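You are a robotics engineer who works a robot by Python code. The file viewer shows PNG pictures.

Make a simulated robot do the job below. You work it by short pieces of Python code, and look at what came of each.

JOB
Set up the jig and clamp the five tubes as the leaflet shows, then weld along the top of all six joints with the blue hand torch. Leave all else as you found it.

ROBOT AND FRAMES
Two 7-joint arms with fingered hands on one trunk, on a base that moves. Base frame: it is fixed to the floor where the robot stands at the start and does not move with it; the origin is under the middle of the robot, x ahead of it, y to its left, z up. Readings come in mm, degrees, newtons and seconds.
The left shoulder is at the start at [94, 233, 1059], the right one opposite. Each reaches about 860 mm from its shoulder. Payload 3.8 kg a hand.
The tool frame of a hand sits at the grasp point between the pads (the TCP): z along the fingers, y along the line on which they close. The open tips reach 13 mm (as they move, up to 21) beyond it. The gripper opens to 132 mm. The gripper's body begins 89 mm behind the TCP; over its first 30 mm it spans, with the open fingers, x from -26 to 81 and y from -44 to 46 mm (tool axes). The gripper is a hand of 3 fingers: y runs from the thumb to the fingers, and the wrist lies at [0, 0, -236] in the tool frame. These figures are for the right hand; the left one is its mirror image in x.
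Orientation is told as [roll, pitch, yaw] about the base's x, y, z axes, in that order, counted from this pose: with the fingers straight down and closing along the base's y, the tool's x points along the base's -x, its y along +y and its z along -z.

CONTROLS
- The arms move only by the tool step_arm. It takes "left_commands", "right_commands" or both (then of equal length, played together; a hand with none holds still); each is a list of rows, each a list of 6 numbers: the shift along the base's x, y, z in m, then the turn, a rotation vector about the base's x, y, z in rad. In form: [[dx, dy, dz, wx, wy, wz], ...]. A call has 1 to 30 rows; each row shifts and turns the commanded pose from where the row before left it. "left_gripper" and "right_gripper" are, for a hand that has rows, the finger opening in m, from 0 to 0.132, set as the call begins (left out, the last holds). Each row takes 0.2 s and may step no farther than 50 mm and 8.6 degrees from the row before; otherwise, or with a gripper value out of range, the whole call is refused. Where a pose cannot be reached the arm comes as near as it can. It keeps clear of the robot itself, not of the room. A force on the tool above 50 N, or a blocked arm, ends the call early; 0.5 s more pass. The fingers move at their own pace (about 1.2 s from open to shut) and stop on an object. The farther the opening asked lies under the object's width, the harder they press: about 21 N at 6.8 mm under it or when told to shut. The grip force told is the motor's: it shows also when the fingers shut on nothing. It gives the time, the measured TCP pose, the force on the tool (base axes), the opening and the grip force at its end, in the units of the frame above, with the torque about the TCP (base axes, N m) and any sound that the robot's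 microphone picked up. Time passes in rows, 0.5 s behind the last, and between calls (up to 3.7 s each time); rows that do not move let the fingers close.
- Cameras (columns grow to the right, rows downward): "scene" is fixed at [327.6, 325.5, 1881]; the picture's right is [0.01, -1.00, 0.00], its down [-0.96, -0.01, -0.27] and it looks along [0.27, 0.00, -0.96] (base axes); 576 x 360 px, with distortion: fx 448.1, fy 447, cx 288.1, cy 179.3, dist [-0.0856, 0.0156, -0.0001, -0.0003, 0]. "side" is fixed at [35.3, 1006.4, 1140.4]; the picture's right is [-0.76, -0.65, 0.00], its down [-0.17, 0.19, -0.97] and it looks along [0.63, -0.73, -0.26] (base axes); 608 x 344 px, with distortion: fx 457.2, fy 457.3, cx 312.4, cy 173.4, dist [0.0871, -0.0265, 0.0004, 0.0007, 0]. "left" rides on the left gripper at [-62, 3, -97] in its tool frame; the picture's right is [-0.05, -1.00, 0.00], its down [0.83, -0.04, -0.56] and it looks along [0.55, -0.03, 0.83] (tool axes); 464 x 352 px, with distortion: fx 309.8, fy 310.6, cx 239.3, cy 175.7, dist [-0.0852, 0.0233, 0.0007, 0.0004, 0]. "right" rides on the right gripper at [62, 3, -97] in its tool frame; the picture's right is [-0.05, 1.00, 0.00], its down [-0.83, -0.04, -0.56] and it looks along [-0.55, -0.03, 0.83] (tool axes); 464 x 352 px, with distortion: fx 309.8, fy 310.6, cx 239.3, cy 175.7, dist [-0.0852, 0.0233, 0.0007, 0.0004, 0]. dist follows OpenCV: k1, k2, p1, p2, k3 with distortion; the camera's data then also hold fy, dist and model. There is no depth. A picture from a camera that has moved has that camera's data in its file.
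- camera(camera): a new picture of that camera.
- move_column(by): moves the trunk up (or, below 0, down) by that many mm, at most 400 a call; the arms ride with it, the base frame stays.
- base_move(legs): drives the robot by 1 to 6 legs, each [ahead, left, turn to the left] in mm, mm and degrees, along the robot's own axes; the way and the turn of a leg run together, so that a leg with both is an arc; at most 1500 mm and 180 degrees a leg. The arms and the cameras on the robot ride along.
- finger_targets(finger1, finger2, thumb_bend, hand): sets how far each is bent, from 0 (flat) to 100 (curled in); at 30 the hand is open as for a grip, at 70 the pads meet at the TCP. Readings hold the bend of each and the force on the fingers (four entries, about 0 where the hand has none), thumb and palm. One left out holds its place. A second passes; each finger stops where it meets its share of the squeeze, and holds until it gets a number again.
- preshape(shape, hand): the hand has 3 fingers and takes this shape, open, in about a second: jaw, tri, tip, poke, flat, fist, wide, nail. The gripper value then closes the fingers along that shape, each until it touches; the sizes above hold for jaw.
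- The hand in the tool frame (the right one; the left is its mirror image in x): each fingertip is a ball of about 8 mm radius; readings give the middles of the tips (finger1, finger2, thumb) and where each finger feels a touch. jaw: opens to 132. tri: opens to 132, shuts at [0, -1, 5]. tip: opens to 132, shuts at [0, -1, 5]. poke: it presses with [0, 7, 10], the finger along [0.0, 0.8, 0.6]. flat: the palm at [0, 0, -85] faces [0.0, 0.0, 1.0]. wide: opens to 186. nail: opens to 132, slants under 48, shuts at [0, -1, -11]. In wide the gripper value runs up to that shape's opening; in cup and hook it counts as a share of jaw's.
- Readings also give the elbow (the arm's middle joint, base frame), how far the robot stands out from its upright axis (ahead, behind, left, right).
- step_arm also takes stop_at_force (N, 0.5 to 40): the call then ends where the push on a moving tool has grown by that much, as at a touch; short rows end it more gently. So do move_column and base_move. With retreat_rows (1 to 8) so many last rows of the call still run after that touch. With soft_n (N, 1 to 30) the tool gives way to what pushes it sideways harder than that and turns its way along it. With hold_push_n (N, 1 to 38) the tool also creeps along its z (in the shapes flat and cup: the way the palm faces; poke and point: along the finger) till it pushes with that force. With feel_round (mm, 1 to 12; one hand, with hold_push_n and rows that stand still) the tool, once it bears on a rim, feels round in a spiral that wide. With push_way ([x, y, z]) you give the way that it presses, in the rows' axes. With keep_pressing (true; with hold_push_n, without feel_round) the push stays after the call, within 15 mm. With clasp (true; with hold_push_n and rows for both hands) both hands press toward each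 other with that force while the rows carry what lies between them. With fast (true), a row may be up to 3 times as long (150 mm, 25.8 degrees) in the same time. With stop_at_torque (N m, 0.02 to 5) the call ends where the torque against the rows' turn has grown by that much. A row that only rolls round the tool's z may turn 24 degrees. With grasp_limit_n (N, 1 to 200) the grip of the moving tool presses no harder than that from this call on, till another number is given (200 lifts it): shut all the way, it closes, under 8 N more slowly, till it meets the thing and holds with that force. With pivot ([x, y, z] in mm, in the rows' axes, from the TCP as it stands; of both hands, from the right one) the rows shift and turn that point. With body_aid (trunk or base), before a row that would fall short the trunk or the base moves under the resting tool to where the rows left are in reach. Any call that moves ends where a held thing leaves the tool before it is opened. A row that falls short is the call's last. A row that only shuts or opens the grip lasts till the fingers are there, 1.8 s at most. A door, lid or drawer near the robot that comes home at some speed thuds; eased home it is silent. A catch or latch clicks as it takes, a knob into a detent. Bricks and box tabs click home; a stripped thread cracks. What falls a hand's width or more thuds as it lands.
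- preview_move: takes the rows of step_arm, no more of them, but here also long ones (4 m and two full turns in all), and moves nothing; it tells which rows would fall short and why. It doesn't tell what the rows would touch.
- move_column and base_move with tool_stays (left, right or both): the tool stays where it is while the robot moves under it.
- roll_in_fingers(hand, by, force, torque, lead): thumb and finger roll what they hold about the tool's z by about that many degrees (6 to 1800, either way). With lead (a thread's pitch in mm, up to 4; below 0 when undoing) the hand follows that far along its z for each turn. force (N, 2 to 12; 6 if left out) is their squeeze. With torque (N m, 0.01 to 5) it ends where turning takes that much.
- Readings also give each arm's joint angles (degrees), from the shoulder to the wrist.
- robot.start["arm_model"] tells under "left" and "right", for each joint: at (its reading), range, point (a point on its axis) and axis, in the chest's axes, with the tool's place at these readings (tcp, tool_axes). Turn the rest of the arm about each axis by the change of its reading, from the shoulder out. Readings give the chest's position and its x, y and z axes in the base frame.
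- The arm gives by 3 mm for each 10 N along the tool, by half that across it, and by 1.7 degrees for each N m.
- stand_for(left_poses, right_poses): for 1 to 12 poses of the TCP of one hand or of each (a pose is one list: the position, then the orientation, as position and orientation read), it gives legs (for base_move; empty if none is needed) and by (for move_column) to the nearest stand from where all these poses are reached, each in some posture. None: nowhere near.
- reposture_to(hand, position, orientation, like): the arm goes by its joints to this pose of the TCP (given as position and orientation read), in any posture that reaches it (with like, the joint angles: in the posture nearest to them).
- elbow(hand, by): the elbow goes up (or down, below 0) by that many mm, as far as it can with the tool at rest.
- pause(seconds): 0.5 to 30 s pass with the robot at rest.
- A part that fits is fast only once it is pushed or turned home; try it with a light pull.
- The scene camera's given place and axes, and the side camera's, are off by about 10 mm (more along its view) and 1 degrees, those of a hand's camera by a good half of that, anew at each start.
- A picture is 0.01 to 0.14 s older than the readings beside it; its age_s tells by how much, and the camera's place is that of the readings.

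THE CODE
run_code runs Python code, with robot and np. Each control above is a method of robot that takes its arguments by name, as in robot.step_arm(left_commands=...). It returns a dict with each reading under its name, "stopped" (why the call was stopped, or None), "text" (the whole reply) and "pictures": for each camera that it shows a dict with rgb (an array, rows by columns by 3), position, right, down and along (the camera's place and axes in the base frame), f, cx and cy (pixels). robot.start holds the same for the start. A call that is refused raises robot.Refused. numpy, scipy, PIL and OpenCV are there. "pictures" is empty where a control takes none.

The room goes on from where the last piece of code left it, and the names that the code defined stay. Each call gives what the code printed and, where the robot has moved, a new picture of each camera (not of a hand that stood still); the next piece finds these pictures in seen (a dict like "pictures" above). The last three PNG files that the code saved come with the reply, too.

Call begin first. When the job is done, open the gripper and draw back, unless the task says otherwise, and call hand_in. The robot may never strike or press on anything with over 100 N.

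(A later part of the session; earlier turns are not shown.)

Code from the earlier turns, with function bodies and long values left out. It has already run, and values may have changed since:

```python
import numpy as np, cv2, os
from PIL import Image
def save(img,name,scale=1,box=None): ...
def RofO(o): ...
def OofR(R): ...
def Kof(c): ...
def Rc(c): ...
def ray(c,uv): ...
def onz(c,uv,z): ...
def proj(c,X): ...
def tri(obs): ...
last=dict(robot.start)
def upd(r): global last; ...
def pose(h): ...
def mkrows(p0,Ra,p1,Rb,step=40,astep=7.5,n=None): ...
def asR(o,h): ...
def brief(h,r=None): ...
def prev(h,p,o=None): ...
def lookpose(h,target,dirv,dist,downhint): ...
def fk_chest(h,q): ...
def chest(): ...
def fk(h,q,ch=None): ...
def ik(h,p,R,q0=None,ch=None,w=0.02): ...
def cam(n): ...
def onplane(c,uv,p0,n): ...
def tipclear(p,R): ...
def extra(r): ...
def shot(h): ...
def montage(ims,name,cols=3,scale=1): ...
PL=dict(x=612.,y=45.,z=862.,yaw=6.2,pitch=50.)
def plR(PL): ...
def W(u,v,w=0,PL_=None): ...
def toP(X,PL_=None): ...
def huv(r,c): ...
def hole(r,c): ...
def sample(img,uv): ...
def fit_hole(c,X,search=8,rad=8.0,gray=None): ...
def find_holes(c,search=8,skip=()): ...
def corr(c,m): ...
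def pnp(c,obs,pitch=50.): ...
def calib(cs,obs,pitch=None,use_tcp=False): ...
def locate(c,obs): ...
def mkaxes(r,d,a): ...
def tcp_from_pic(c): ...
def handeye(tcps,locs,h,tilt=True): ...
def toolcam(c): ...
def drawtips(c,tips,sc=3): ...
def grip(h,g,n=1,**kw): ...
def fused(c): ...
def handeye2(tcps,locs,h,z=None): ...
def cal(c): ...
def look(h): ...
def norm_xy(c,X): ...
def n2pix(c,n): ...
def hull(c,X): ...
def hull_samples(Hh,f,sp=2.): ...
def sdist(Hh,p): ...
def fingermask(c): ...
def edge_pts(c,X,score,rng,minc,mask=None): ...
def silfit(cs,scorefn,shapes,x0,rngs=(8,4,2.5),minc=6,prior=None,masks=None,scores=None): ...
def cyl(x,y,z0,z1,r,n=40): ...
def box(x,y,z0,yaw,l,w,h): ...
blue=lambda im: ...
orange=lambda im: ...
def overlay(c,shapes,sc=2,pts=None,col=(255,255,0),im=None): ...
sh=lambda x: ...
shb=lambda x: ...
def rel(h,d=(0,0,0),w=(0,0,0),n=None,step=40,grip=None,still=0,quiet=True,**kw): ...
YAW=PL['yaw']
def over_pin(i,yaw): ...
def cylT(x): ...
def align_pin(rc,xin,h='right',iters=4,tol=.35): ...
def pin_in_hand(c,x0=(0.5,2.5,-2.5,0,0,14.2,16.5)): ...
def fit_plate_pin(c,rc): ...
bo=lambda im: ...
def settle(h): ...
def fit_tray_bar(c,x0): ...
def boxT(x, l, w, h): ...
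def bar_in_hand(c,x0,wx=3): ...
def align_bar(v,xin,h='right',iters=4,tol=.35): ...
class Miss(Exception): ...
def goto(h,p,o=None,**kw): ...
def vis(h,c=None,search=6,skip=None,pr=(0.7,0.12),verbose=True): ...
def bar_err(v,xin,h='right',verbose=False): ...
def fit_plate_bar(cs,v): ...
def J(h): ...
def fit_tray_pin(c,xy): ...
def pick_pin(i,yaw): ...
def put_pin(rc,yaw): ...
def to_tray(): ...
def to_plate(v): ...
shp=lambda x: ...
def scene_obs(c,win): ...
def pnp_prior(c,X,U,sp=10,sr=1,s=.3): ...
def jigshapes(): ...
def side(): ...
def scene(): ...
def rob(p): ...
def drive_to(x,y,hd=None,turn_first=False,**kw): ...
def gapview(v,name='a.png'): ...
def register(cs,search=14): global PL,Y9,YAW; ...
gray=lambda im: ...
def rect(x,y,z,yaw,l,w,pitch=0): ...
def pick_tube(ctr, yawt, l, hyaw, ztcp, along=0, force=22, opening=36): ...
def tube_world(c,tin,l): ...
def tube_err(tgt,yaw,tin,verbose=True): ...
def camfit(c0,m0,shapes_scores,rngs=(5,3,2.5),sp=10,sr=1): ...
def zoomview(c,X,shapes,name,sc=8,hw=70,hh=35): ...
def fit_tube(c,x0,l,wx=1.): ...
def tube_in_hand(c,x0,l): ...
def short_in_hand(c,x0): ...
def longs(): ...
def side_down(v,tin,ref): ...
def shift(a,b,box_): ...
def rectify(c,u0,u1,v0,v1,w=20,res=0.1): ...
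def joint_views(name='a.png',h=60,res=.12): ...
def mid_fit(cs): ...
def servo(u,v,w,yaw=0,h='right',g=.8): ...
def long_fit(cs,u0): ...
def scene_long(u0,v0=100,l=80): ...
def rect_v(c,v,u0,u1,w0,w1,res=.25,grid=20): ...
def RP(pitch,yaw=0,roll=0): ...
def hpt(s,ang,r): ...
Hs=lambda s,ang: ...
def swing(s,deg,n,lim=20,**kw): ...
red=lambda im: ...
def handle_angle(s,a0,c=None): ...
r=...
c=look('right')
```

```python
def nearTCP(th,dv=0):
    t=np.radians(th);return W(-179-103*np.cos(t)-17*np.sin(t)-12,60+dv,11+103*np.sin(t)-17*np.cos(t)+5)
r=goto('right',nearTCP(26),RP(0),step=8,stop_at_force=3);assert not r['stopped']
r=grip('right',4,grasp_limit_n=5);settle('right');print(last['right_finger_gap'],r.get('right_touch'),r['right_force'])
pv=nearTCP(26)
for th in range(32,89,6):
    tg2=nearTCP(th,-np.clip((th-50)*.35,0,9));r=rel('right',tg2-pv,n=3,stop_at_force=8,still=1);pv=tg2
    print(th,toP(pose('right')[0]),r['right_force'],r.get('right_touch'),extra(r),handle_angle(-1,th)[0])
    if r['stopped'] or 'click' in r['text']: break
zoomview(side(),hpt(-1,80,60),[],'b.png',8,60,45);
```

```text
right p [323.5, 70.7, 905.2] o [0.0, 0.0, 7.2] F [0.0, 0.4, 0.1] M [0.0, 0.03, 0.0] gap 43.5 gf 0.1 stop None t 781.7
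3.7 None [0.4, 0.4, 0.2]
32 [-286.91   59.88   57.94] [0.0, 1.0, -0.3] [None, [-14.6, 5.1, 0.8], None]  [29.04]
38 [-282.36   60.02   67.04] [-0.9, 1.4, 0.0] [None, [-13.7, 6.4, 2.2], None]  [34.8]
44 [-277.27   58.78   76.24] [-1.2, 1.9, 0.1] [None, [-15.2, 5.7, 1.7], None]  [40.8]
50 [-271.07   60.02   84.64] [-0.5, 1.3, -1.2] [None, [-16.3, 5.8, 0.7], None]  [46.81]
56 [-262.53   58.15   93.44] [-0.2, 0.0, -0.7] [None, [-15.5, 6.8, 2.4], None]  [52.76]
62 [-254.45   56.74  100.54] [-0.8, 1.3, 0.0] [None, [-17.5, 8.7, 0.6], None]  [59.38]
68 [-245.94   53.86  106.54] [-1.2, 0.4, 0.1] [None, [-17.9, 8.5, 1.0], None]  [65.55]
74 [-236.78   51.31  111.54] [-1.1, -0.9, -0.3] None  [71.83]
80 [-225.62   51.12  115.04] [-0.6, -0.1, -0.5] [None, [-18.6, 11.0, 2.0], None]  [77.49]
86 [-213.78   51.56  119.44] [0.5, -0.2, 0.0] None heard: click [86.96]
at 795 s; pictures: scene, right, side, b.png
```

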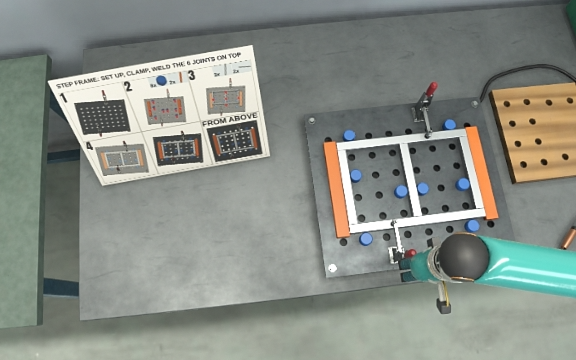

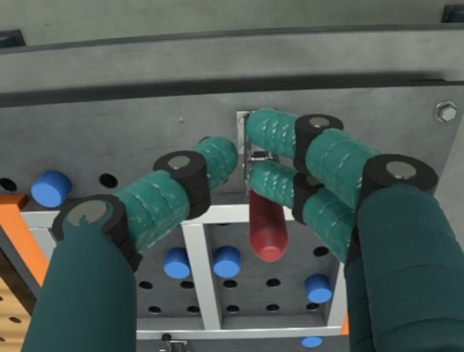

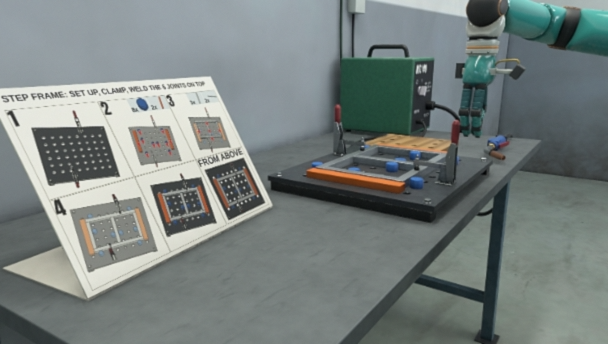

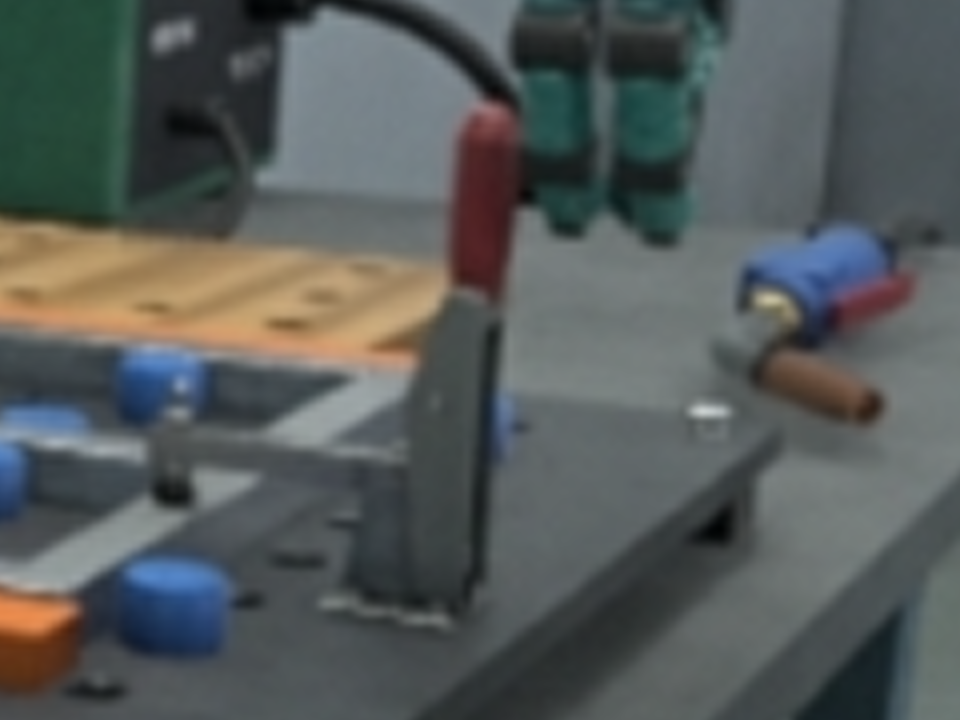

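```python
r=rel('right',plR(PL)@[12,0,0],step=1.5,stop_at_force=4,quiet=False);print(toP(pose('right')[0]),handle_angle(-1,87))
rel('right',plR(PL)@[-30,0,0],step=15);rel('right',[0,-60,40],step=20)
goto('right',W(-240,-100,170),RP(0),grip=132,quiet=True)
drive_to(-100,-230,7);drive_to(150,-230);J('right');brief('right')
tor=[]
for p,o in (([540,-480,990],[0,0,YAW]),([540,-560,960],[0,0,YAW+90]),([520,-400,960],[0,0,YAW-60]),([470,-520,930],[0,-20,YAW])):
    goto('right',p,o,quiet=True);settle('right');J('right');tor.append(look('right'))
montage([c['rgb'] for c in tor],'a.png',2,1.6)
```

```text
right p [408.8, 71.0, 977.7] o [0.0, -0.1, 7.3] F [-2.5, 0.7, 0.2] M [0.01, 0.01, 0.04] gap 3.3 gf 0.0 stop stopped in row 8 (right hand): the force on the tool changed by as much as was asked; the commanded pose now lies on the row's line, as far along as the tool got t 797.4
    stopped in row 8 (right hand): the force on the tool changed by as much as was asked; the commanded pose now lies on the row's line, as far along as the tool got
[-206.64   50.57  119.94] (array([87.13]), np.float64(0.2954940646603978), 25)
base [-99.5, -227.0, 7.4] None 
base [153.4, -227.1, 7.7] None 
  q [94.1, 102.7, -55.5, 116.7, 110.2, -96.9, -36.3] elbow [378.8, -739.8, 1218.0] chest [178.3, -225.9, 1123.1]
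right p [594.2, -538.1, 1026.1] o [0.0, 0.1, -5.5] F [0.7, -0.1, -0.6] M [-0.02, 0.0, -0.02] gap 132.1 gf 0.0 stop None t 807.1
  q [92.2, 101.1, -54.3, 132.7, 109.8, -90.7, -32.9] elbow [385.6, -739.6, 1211.4] chest [178.0, -225.8, 1123.1]
  q [80.4, 115.8, -57.0, 130.5, 108.1, -79.8, -141.2] elbow [314.6, -750.5, 1237.4] chest [178.1, -225.8, 1123.1]
  q [96.8, 85.0, -58.7, 138.1, 104.7, -90.6, 47.6] elbow [462.0, -693.7, 1186.4] chest [178.6, -224.4, 1122.5]
!! MISS 99.5 47.9 [64.6, 75.5, -19.6, 143.8, 98.0, -110.0, 36.3] right hand out of reach, approached as far as the arm can: row 3 (row 3: joint 4 at its end (1 is at the shoulder); short by 12.0 mm and 6.0 degrees)
Traceback (most recent call last):
  File "code103", line 8, in <module>
    goto('right',p,o,quiet=True);settle('right');J('right');tor.append(look('right'))
    ~~~~^^^^^^^^^^^^^^^^^^^^^^^^
  File "code38", line 6, in goto
    if r['miss'] and not (r['stopped'] and 'stop_at_force' in kw): raise Miss(str(r['stopped']))
                                                                   ^^^^^^^^^^^^^^^^^^^^^^^^^^^^^
Miss: None
at 818 s; pictures: scene, right, left, side
```

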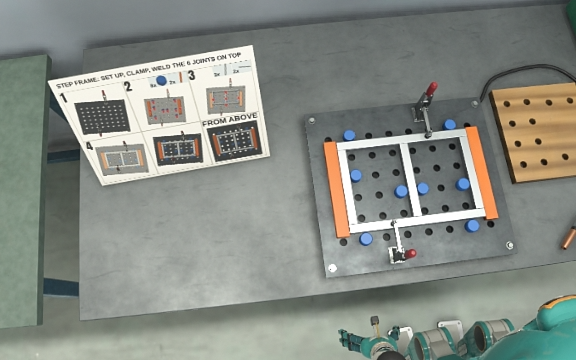

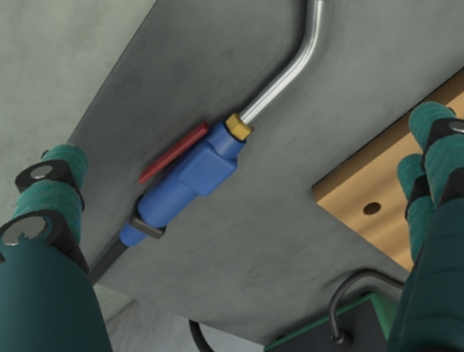

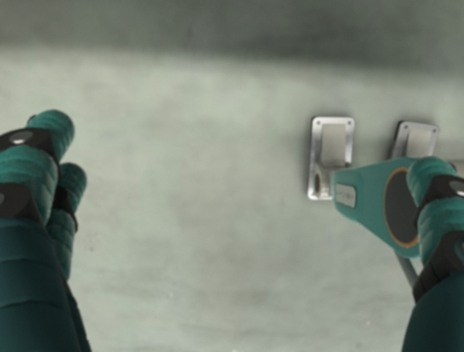

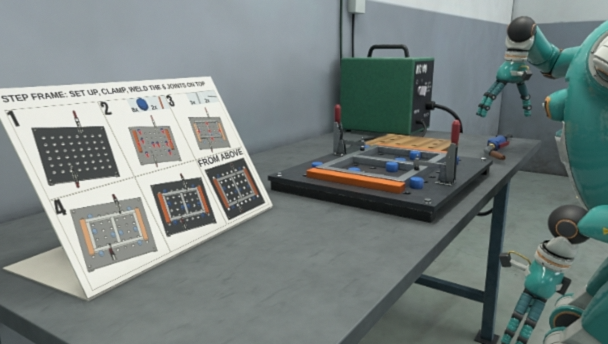

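```python
goto('right',[600,-450,980],[0,-5,-20],quiet=True)
drive_to(60,-230)
goto('right',[480,-540,900],[0,-30,YAW],quiet=True);settle('right');J('right');tor.append(look('right'))
goto('right',[540,-530,930],[0,0,YAW],quiet=True);settle('right');tor.append(look('right'))
def rect_top(c,x0,x1,y0,y1,z,res=.25,grid=20):
    xs=np.arange(x1,x0,-res);ys=np.arange(y1,y0,-res);X_,Y_=np.meshgrid(xs,ys,indexing='ij')
    uv=proj(c,np.c_[X_.ravel(),Y_.ravel(),np.full(X_.size,z)]).reshape(X_.shape+(2,)).astype(np.float32);im=cv2.remap(c['rgb'],uv[...,0],uv[...,1],cv2.INTER_CUBIC)
    for xx in np.arange(np.ceil(x0/grid)*grid,x1,grid):
        cv2.putText(im,str(int(xx)),(2,int((x1-xx)/res)),0,.4,(255,255,0),1)
        for yy in np.arange(np.ceil(y0/grid)*grid,y1,grid): cv2.circle(im,(int((y1-yy)/res),int((x1-xx)/res)),2,(255,255,0),-1)
    for yy in np.arange(np.ceil(y0/grid)*grid,y1,grid): cv2.putText(im,str(int(yy)),(int((y1-yy)/res)-14,12),0,.4,(255,255,0),1)
    return im
montage([rect_top(c,450,610,-680,-310,839,.27) for c in (tor[0],tor[4])],'a.png',1)
save(tor[3]['rgb'][::-1,::-1],'b.png',3);montage([tor[1]['rgb'],tor[2]['rgb']],'c.png',2,1.6)
```

```text
base [59.3, -230.2, 7.8] None 
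  q [-23.0, 91.9, 36.4, 143.8, 62.7, -63.8, -33.0] elbow [173.9, -789.0, 1145.9] chest [84.0, -227.9, 1122.8]
at 825 s; pictures: scene, right, left, side, a.png, b.png, c.png
```

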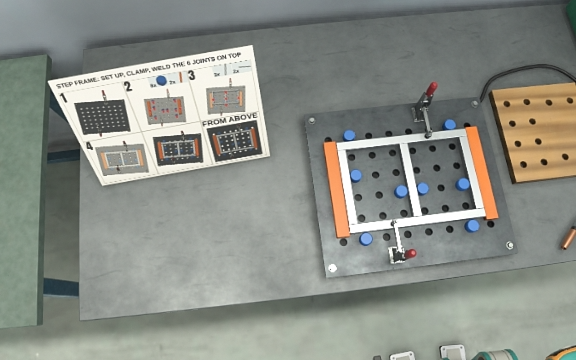

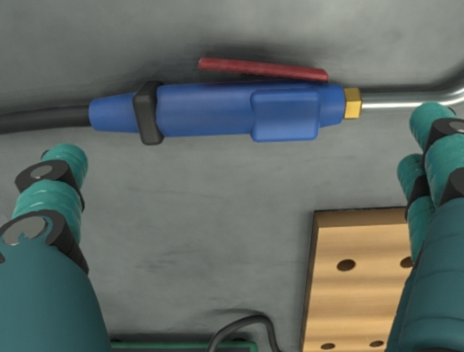

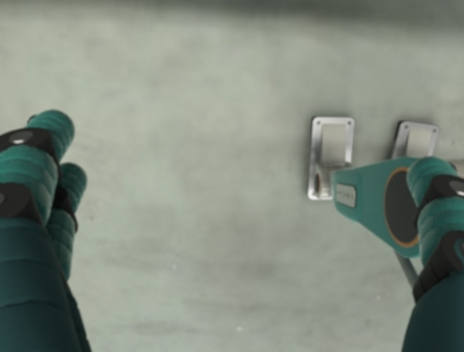

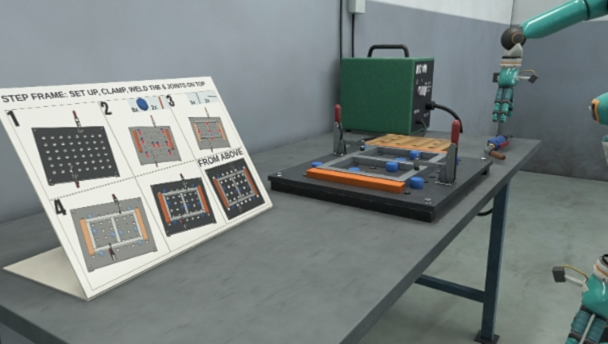

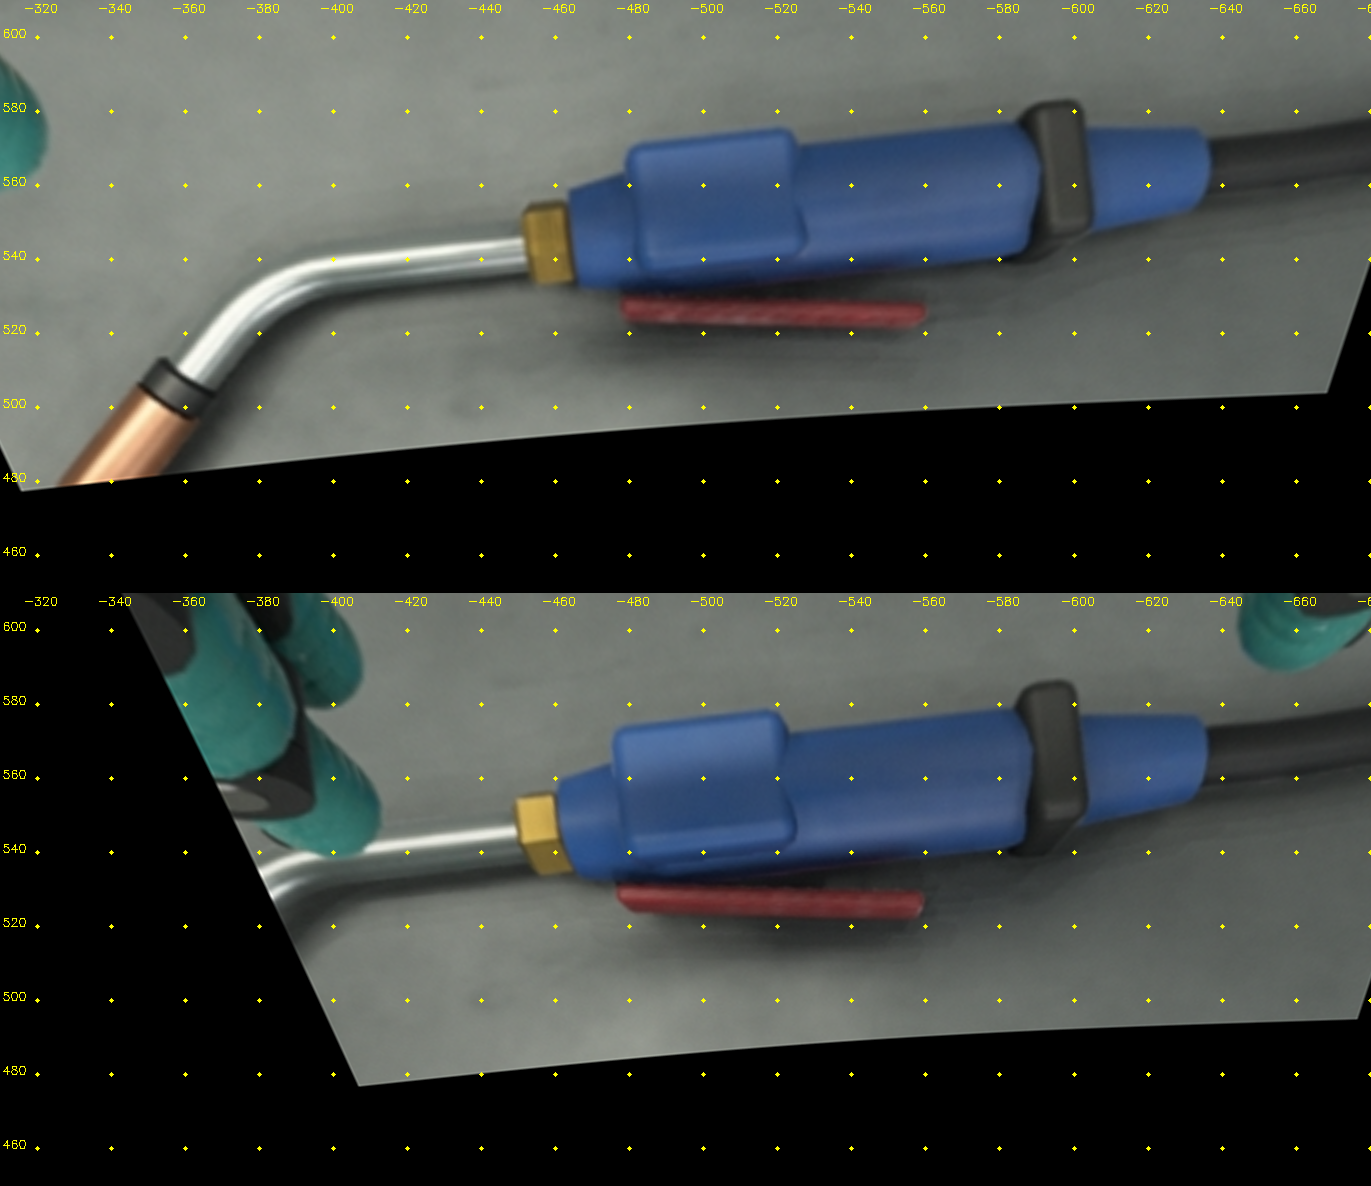

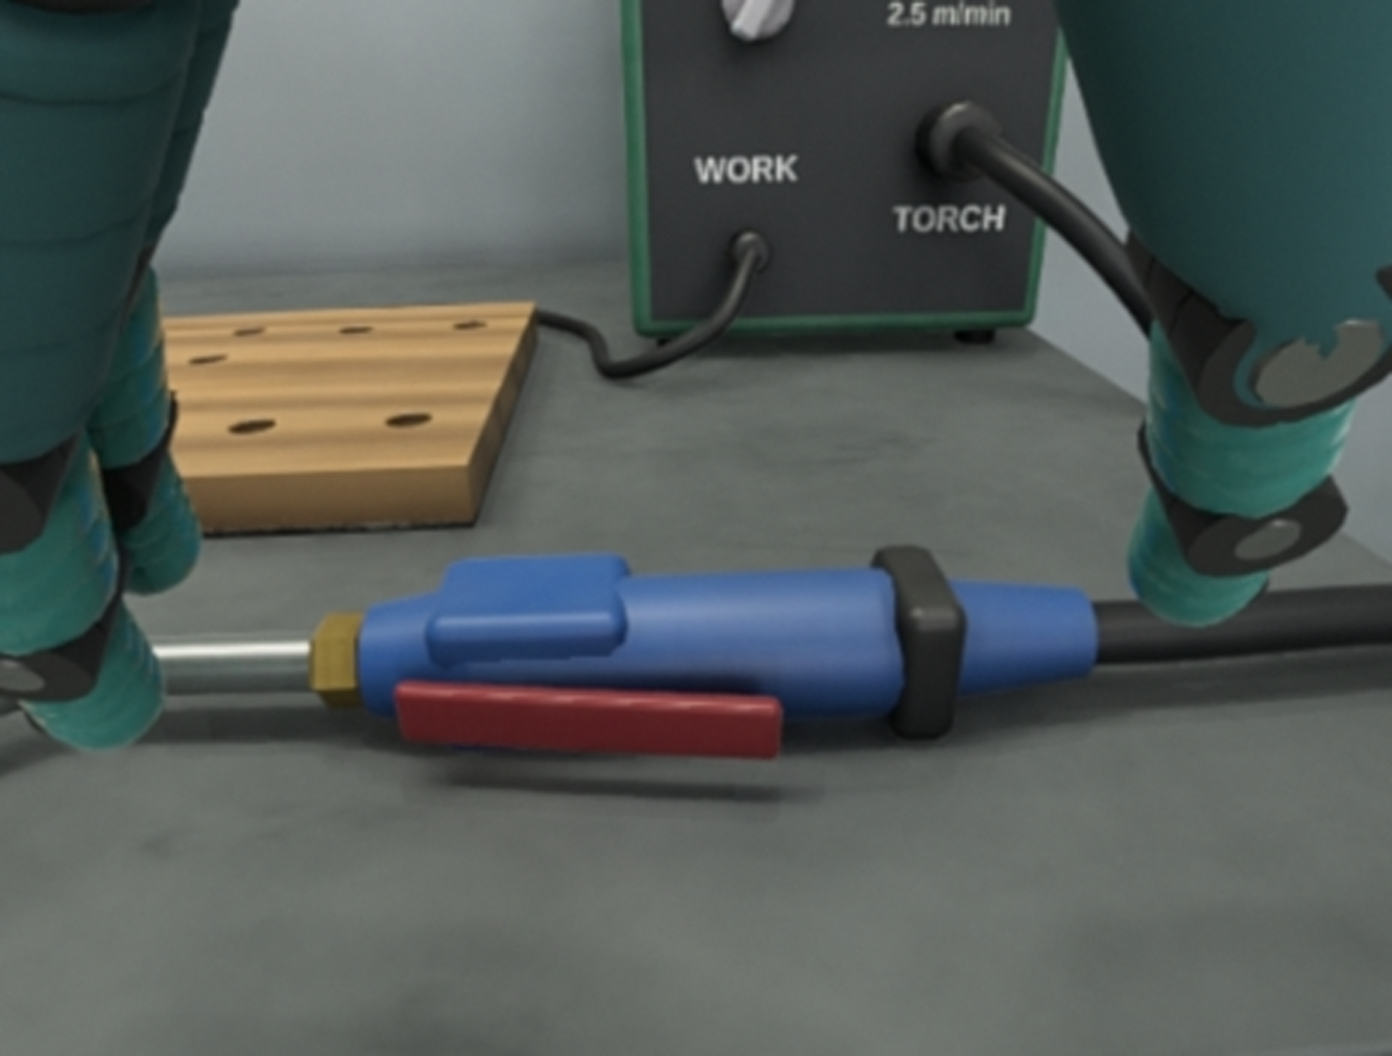

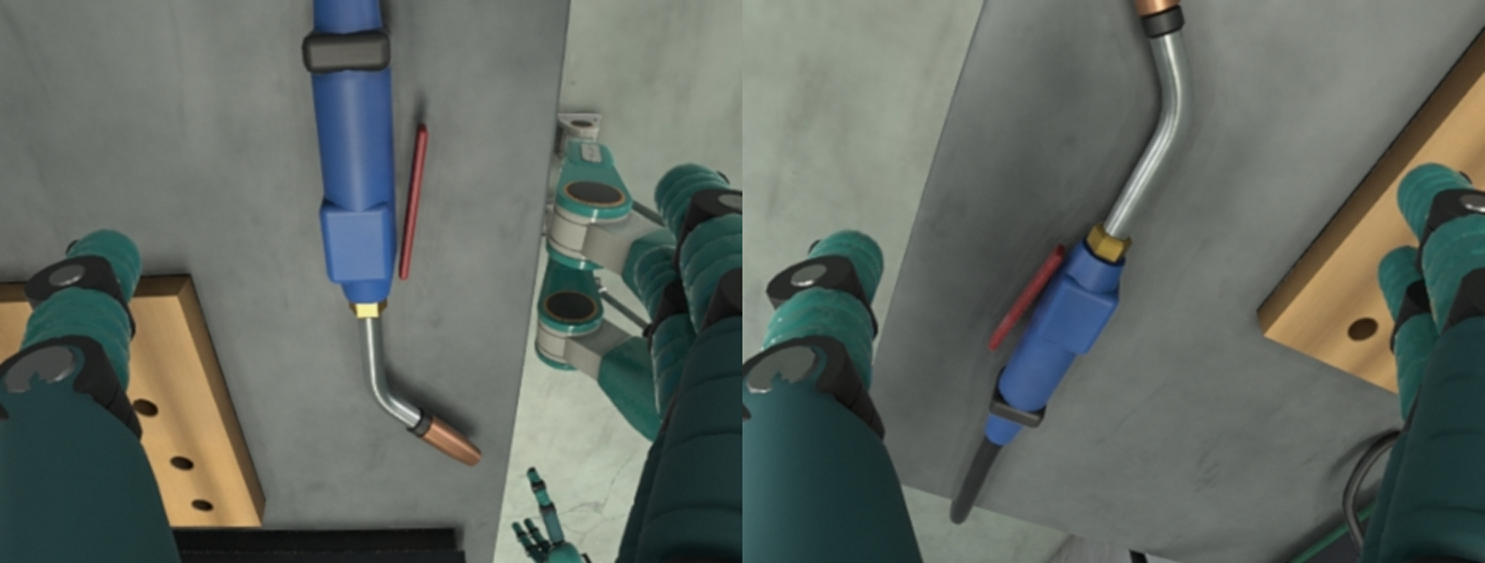

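```python
J('right')
goto('right',[600,-500,990],[0,0,60],quiet=True,grip=64)
Rt=RofO([0,0,88.6]);q,e,mg,el=ik('right',np.array([600,-500,990.]),Rt,[100,90,-60,120,105,-90,-110]);print(q,e,mg,el)
if last['right_joint angles'][0]<30:
    r=upd(robot.reposture_to(hand='right',position=[600,-500,990],orientation=[0,0,88.6],like=[float(a) for a in q]));print(extra(r))
J('right')
G0=np.array([546.8,-509.,843.5])
goto('right',G0+[0,0,60],Rt);goto('right',G0+[0,0,30],Rt,quiet=True);settle('right');J('right')
c=look('right');cpre=c
Image.fromarray(rect_top(c,500,600,-570,-400,839,.17,10)).save('a.png');print(c['ftcp'][0])
```

```text
q [-25.6, 130.4, 37.2, 106.3, 116.9, -66.4, -57.6] elbow [309.5, -687.5, 1272.2] chest [85.5, -229.0, 1120.8]
[ 116.83   86.06  -87.71   98.45  106.58  -88.4  -134.3 ] 0.008009396669203552 26.59663475173589 [ 367.16 -687.66 1226.2 ]

  q [113.4, 85.8, -84.4, 98.3, 105.7, -89.0, -134.0] elbow [368.6, -688.9, 1225.3] chest [85.1, -229.0, 1125.4]
right p [545.5, -508.2, 901.7] o [-0.2, 0.0, 88.8] F [0.2, -0.8, -0.2] M [-0.05, 0.03, -0.01] gap 63.8 gf 0.0 stop None t 833.4
  q [100.6, 90.1, -89.3, 112.8, 96.5, -72.5, -127.7] elbow [348.2, -710.6, 1197.6] chest [82.6, -229.8, 1128.2]
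[ 548.13 -508.6   875.04]
at 835 s; pictures: scene, right, side, a.png
```

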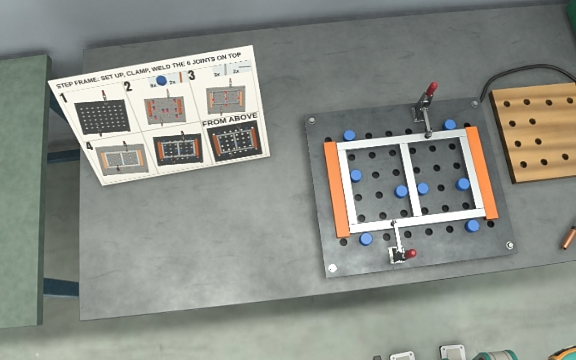

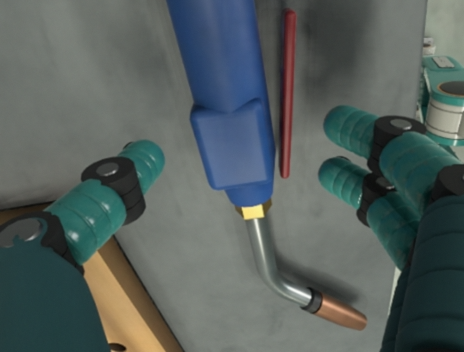

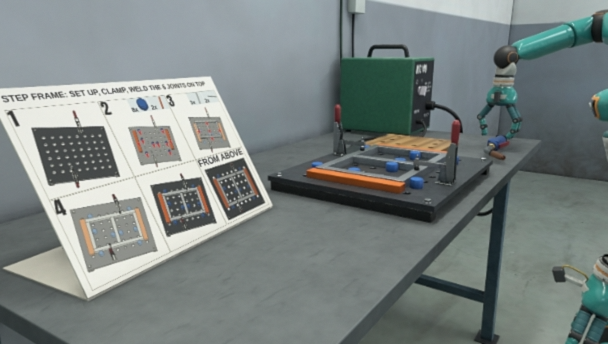

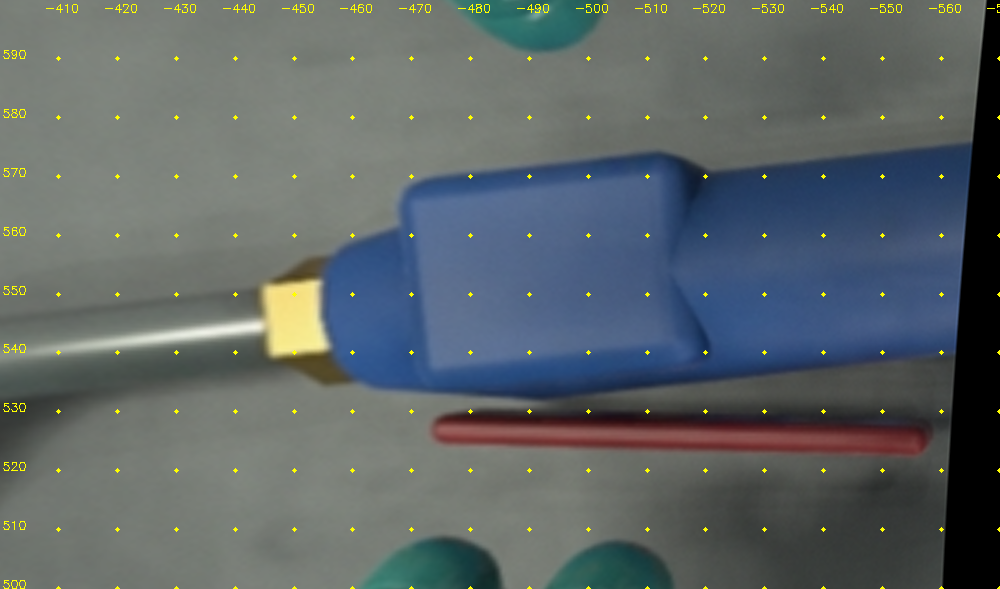

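```python
goto('right',G0+[0,0,90],Rt,quiet=True)
nz=[]
for p,o in (([480,-335,900],[0,0,YAW]),([480,-320,890],[0,0,YAW-80]),([430,-290,880],[0,-20,-42])):
    goto('right',np.array(p)+[0,0,30],o,quiet=True);goto('right',p,o,quiet=True);settle('right');J('right');nz.append(look('right'))
goto('right',[480,-340,950],[0,0,0],quiet=True)
def crop(c,X,hw=60,sc=4):
    u=np.clip(proj(c,X).astype(int),hw,[464-hw,352-hw]);return cv2.resize(c['rgb'][u[1]-hw:u[1]+hw,u[0]-hw:u[0]+hw],None,fx=sc,fy=sc,interpolation=cv2.INTER_CUBIC)
montage([crop(c,[472,-326,839],70,3) for c in nz],'a.png',3)
```

```text
q [114.4, 70.1, -88.4, 125.1, 97.9, -76.5, -11.7] elbow [431.4, -622.6, 1198.8] chest [87.1, -228.4, 1116.6]
  q [112.3, 66.1, -90.1, 123.5, 95.0, -74.5, 70.6] elbow [437.2, -606.7, 1203.6] chest [84.2, -229.0, 1125.8]
  q [118.6, 46.9, -94.4, 132.7, 83.4, -88.0, 70.9] elbow [475.0, -499.7, 1205.6] chest [83.7, -228.3, 1123.6]
at 848 s; pictures: scene, right, side, a.png
```

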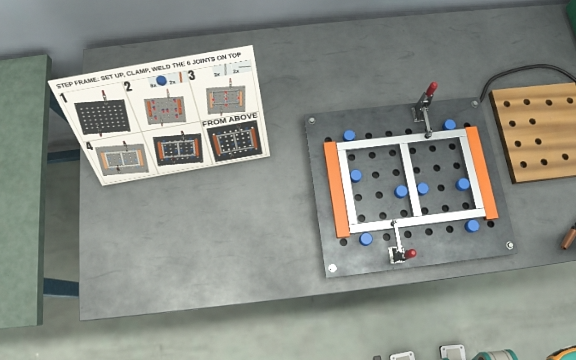

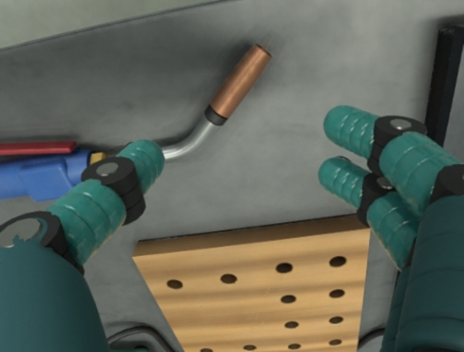

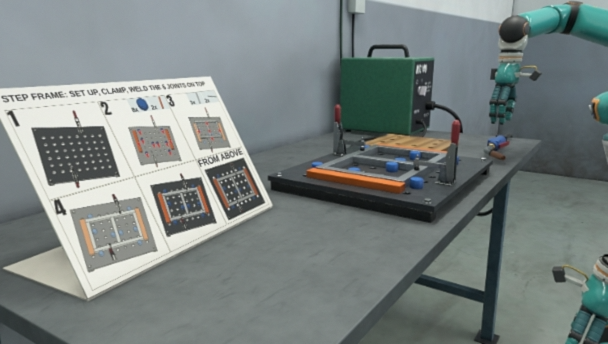

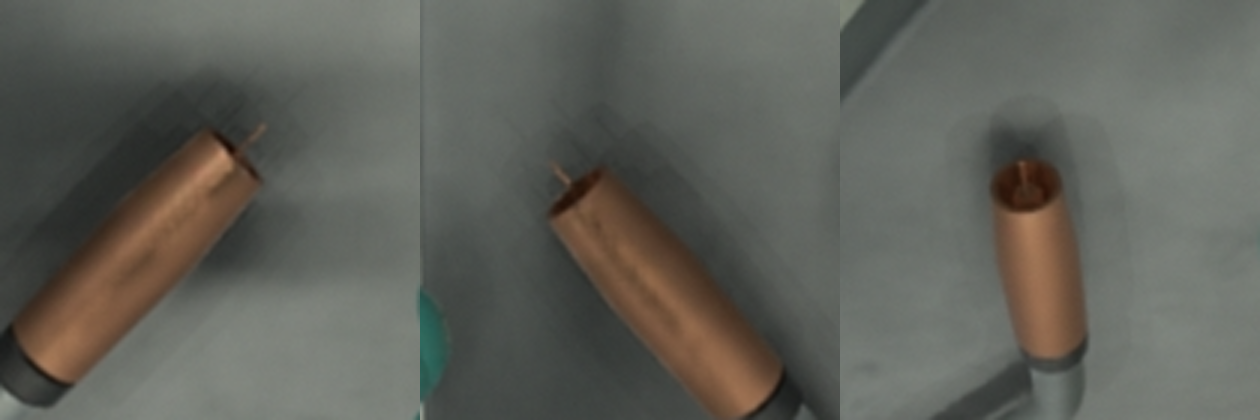

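```python
def uncrop(c,X,uv,hw,sc):
    u=np.clip(proj(c,X).astype(int),hw,[464-hw,352-hw]);return (np.array(uv)+.5)/sc-.5+u-hw
Xc=[472,-326,839]
wt=tri([(nz[0],uncrop(nz[0],Xc,(265,124),70,3)),(nz[1],uncrop(nz[1],Xc,(554-420,163),70,3)),(nz[2],uncrop(nz[2],Xc,(1022-840,160),70,3))]);print('wire tip',wt)
ne=tri([(nz[0],uncrop(nz[0],Xc,(236,155),70,3)),(nz[1],uncrop(nz[1],Xc,(577-420,193),70,3)),(nz[2],uncrop(nz[2],Xc,(1026-840,186),70,3))]);print('nozzle end',ne)
def ring(p,d,r,n=24):
    a=np.cross(d,[0.13,.31,.94]);a/=np.linalg.norm(a);b=np.cross(d,a);t=np.linspace(0,2*np.pi,n,endpoint=False);return p+r*(np.outer(np.cos(t),a)+np.outer(np.sin(t),b))
def dirv(az,el): az,el=np.radians([az,el]);return np.array([np.cos(az)*np.cos(el),np.sin(az)*np.cos(el),np.sin(el)])
def nozzle(p,d,dims): 
    r0,r1,l1,L=dims;return np.vstack([ring(p,d,r0),ring(p-d*l1,d,r1),ring(p-d*L,d,r1)])
copper=lambda im: im[...,0]-im[...,2]
xn,e,n=silfit(nz+[tor[1],cpre],copper,lambda x:[nozzle(x[:3],dirv(x[3],x[4]),x[5:])],[*ne[0],142,0,7.5,9.5,20,52],rngs=(6,3,2.5),minc=3);print(xn,e,n)
ND=xn[5:];NP=xn[:3];NDIR=dirv(*xn[3:5]);print('stick-out',(wt[0]-NP)@NDIR)
montage([crop(dict(c,rgb=overlay(c,[nozzle(NP,NDIR,ND)],1)),Xc,70,3) for c in nz],'a.png',3)
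```

```text
wire tip (array([ 456.15, -319.27,  838.98]), [array([-1.2,  1.2]), array([-0.9, -2. ]), array([-0.4,  0.5])])
nozzle end (array([ 461.48, -323.59,  839.73]), [array([-0.8,  0.6]), array([-0.3, -1.6]), array([-0.4,  0.5])])
[ 461.74 -324.13  839.96  141.59   -0.13    6.9     8.72   19.04   51.46] 0.3341458254571845 395
stick-out 7.3971514873455115
at 848 s; pictures: a.png
```

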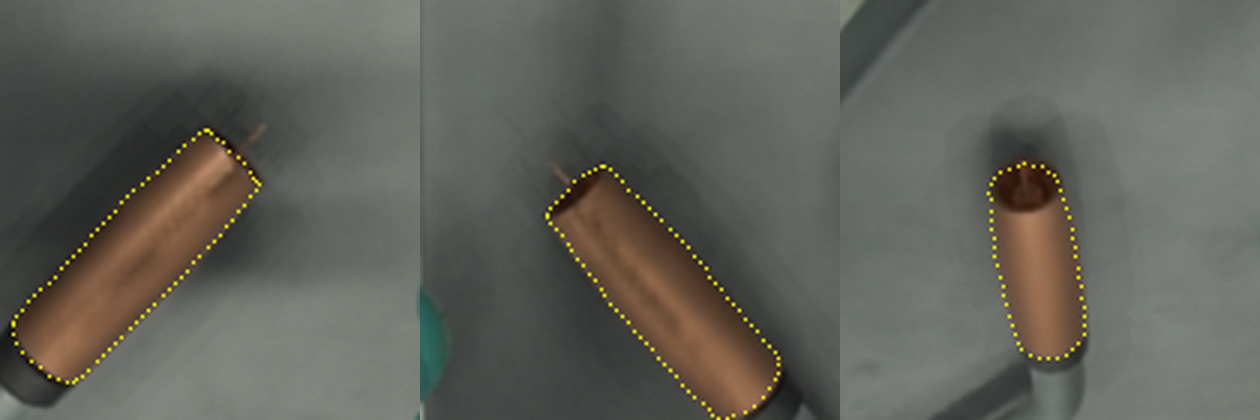

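```python
G0=np.array([546.6,-508.,844.0])
goto('right',G0+[0,0,90],Rt,quiet=True)
goto('right',G0+[0,0,30],Rt,quiet=True,grip=56);settle('right')
r=goto('right',G0,Rt,step=4,stop_at_force=3);assert not r['stopped']
settle('right');ims=[];cs=[look('right')]
for g,f in ((44,3),(42,6),(40.5,9)):
    r=grip('right',g,n=2,grasp_limit_n=f);cs.append(look('right'))
    print(g,f,'gap',r['right_finger_gap'],'gf',r['right_finger_force'],r['right_finger forces'],r.get('right_touch'),r['right_bend'],r['right_force'],extra(r))
montage([c['rgb'] for c in cs],'a.png',2,1.5)
```

```text
right p [547.9, -508.1, 842.5] o [0.3, 0.2, 88.3] F [0.2, -0.4, 0.6] M [-0.01, 0.0, -0.03] gap 55.6 gf 0.0 stop None t 854.2
44 3 gap 44.9 gf 0.1 [0.3, 0.2, 0.1, 0.0, 0.2, 0.0] None [56.0, 56.0, 56.0] [0.0, 0.0, 0.2] 
42 6 gap 43.0 gf 3.5 [1.8, 1.9, 0.0, 0.0, 3.0, 0.0] [[10.8, 23.5, 4.7], [-12.4, 22.8, 5.0], [0.9, -22.6, 3.9]] [57.0, 57.0, 57.0] [-0.2, 0.8, -0.2] 
40.5 9 gap 42.7 gf 4.1 [1.7, 1.6, 0.0, 0.1, 2.8, 0.0] [[10.5, 23.7, 4.7], [-11.4, 22.9, 5.1], [1.3, -22.8, 3.0]] [57.0, 57.0, 57.0] [0.0, -0.2, 0.2]
at 858 s; pictures: scene, right, side, a.png
```

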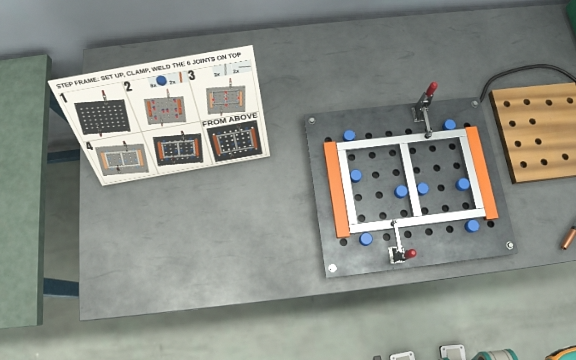

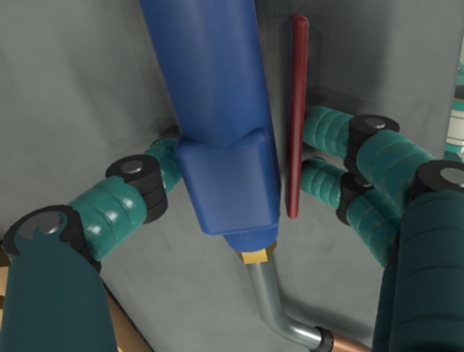

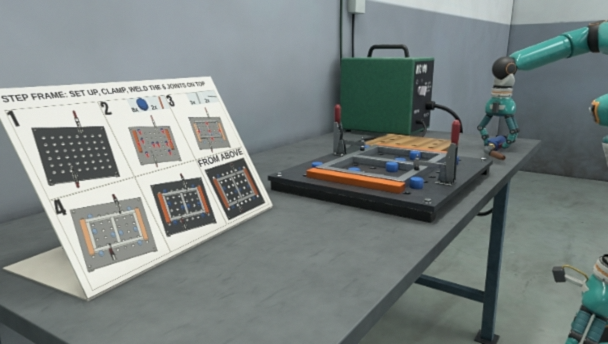

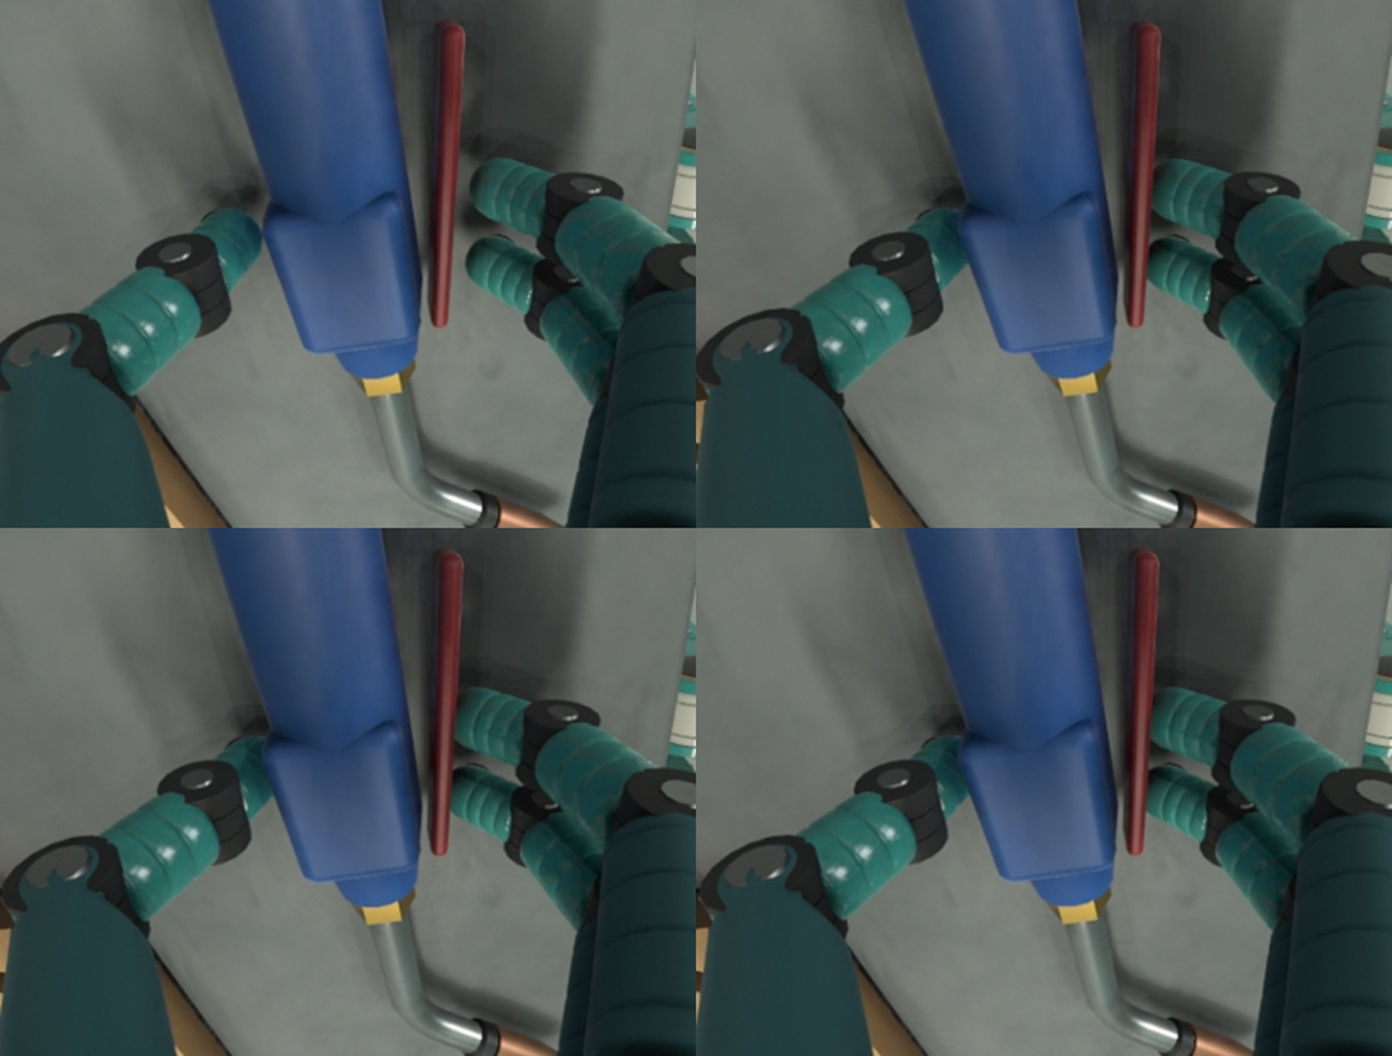

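```python
def lever_gap(c,row=40):
    im=c['rgb'].astype(float);r=im[row-4:row+5].mean(0);rd=r[:,0]-r[:,1];bl_=r[:,2]-r[:,0]
    xs=np.arange(464);m=np.clip(rd-20,0,None)*(xs>230)*(xs<340);xl=(m*xs).sum()/m.sum()
    b=np.where(bl_>25)[0];return round(xl,1),b.min(),b.max()
print([lever_gap(c) for c in cs])
ref=lever_gap(cs[-1])
for f in (6,8,10,12,14,16,18,20):
    r=grip('right',30,n=2,grasp_limit_n=f);c=look('right');lg=lever_gap(c)
    print(f,'gap',r['right_finger_gap'],'gf',r['right_finger_force'],r['right_finger forces'],lg,r['right_force'],extra(r))
    if (lg[0]-lg[2])<(ref[0]-ref[2])-4 or extra(r): break
```

```text
[(np.float64(302.1), np.int64(152), np.int64(259)), (np.float64(302.0), np.int64(151), np.int64(258)), (np.float64(301.4), np.int64(151), np.int64(258)), (np.float64(301.3), np.int64(151), np.int64(258))]
6 gap 41.7 gf 6.2 [2.2, 2.6, 0.0, 0.0, 5.3, 0.0] (np.float64(296.1), np.int64(152), np.int64(259)) [1.2, -0.2, 0.0]
at 858 s; pictures: scene, side
```

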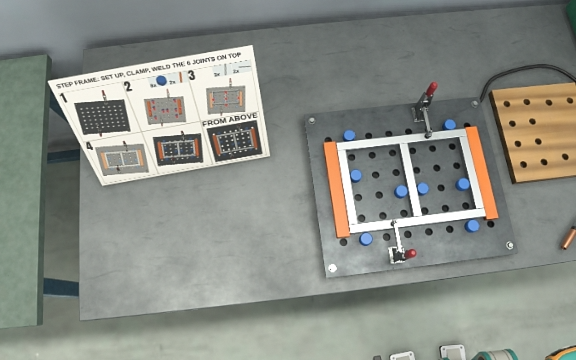

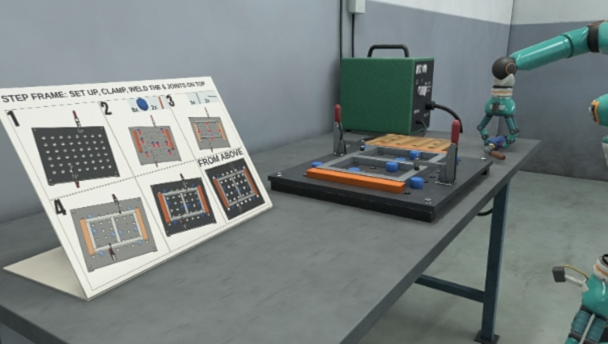

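```python
r=grip('right',60,grasp_limit_n=200);print(extra(r));rel('right',[0,0,40],step=10,still=1)
c=look('right');Image.fromarray(rect_top(c,500,600,-570,-400,839,.25,10)).save('a.png')
goto('right',[480,-520,1020],[0,0,60],quiet=True)
drive_to(-120,-230,0)
print(pose('left')[0],pose('right')[0])
pL=rob([380,260,1080]);q,e,mg,el=ik('left',pL,RofO([0,-10,0]),[110,80,-58,110,-100,100,10]);print(pL,q,e,mg,el)
r=upd(robot.reposture_to(hand='left',position=[float(a) for a in pL],orientation=[0,-10,0],like=[float(a) for a in q]));brief('left');J('left');print(extra(r))
```

```text
base [-121.0, -231.2, -0.5] None 
[ 34.8  89.2 599. ] [ 258.2 -574.3 1018.8]
[ 261.25   25.47 1080.  ] [129.11  95.8  -74.55 129.11 -66.06  94.19 -26.14] 0.010923909772906982 14.890655647048447 [  73.79  279.29 1252.68]
left p [260.9, 25.4, 1080.9] o [0.1, -10.2, -0.2] F [0.0, -0.3, -0.3] M [0.0, -0.01, 0.01] gap 132.2 gf 0.0 stop None t 870.1
  q [118.7, 94.8, -64.2, 129.4, -67.3, 95.8, -25.1] elbow [81.7, 279.9, 1248.1] chest [-94.4, -231.0, 1124.1]
at 870 s; pictures: scene, right, left, side, a.png
```

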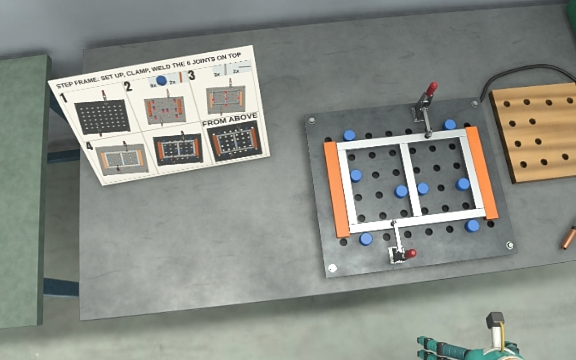

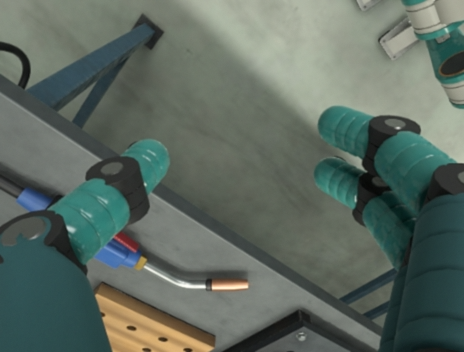

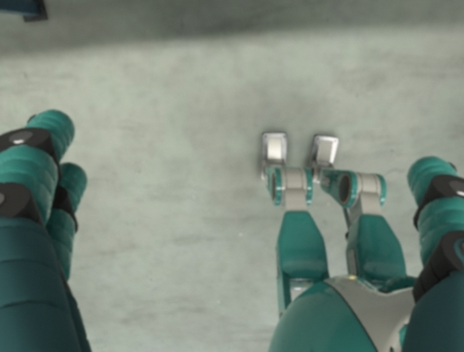

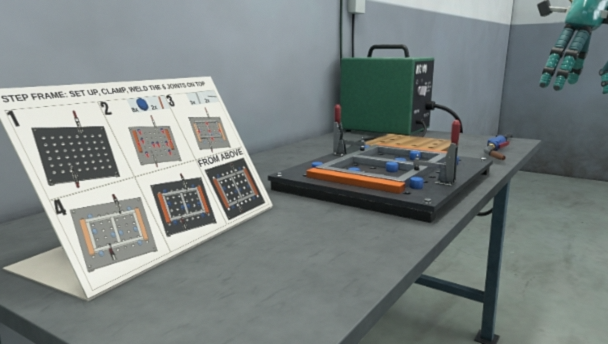

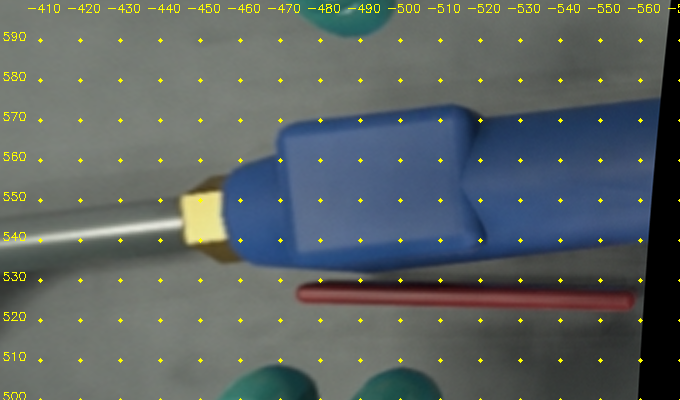

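```python
s_=scene();d_=side()
save(s_['rgb'],'a.png',2);save(d_['rgb'],'b.png',2)
```

```text
at 870 s; pictures: a.png, b.png
```

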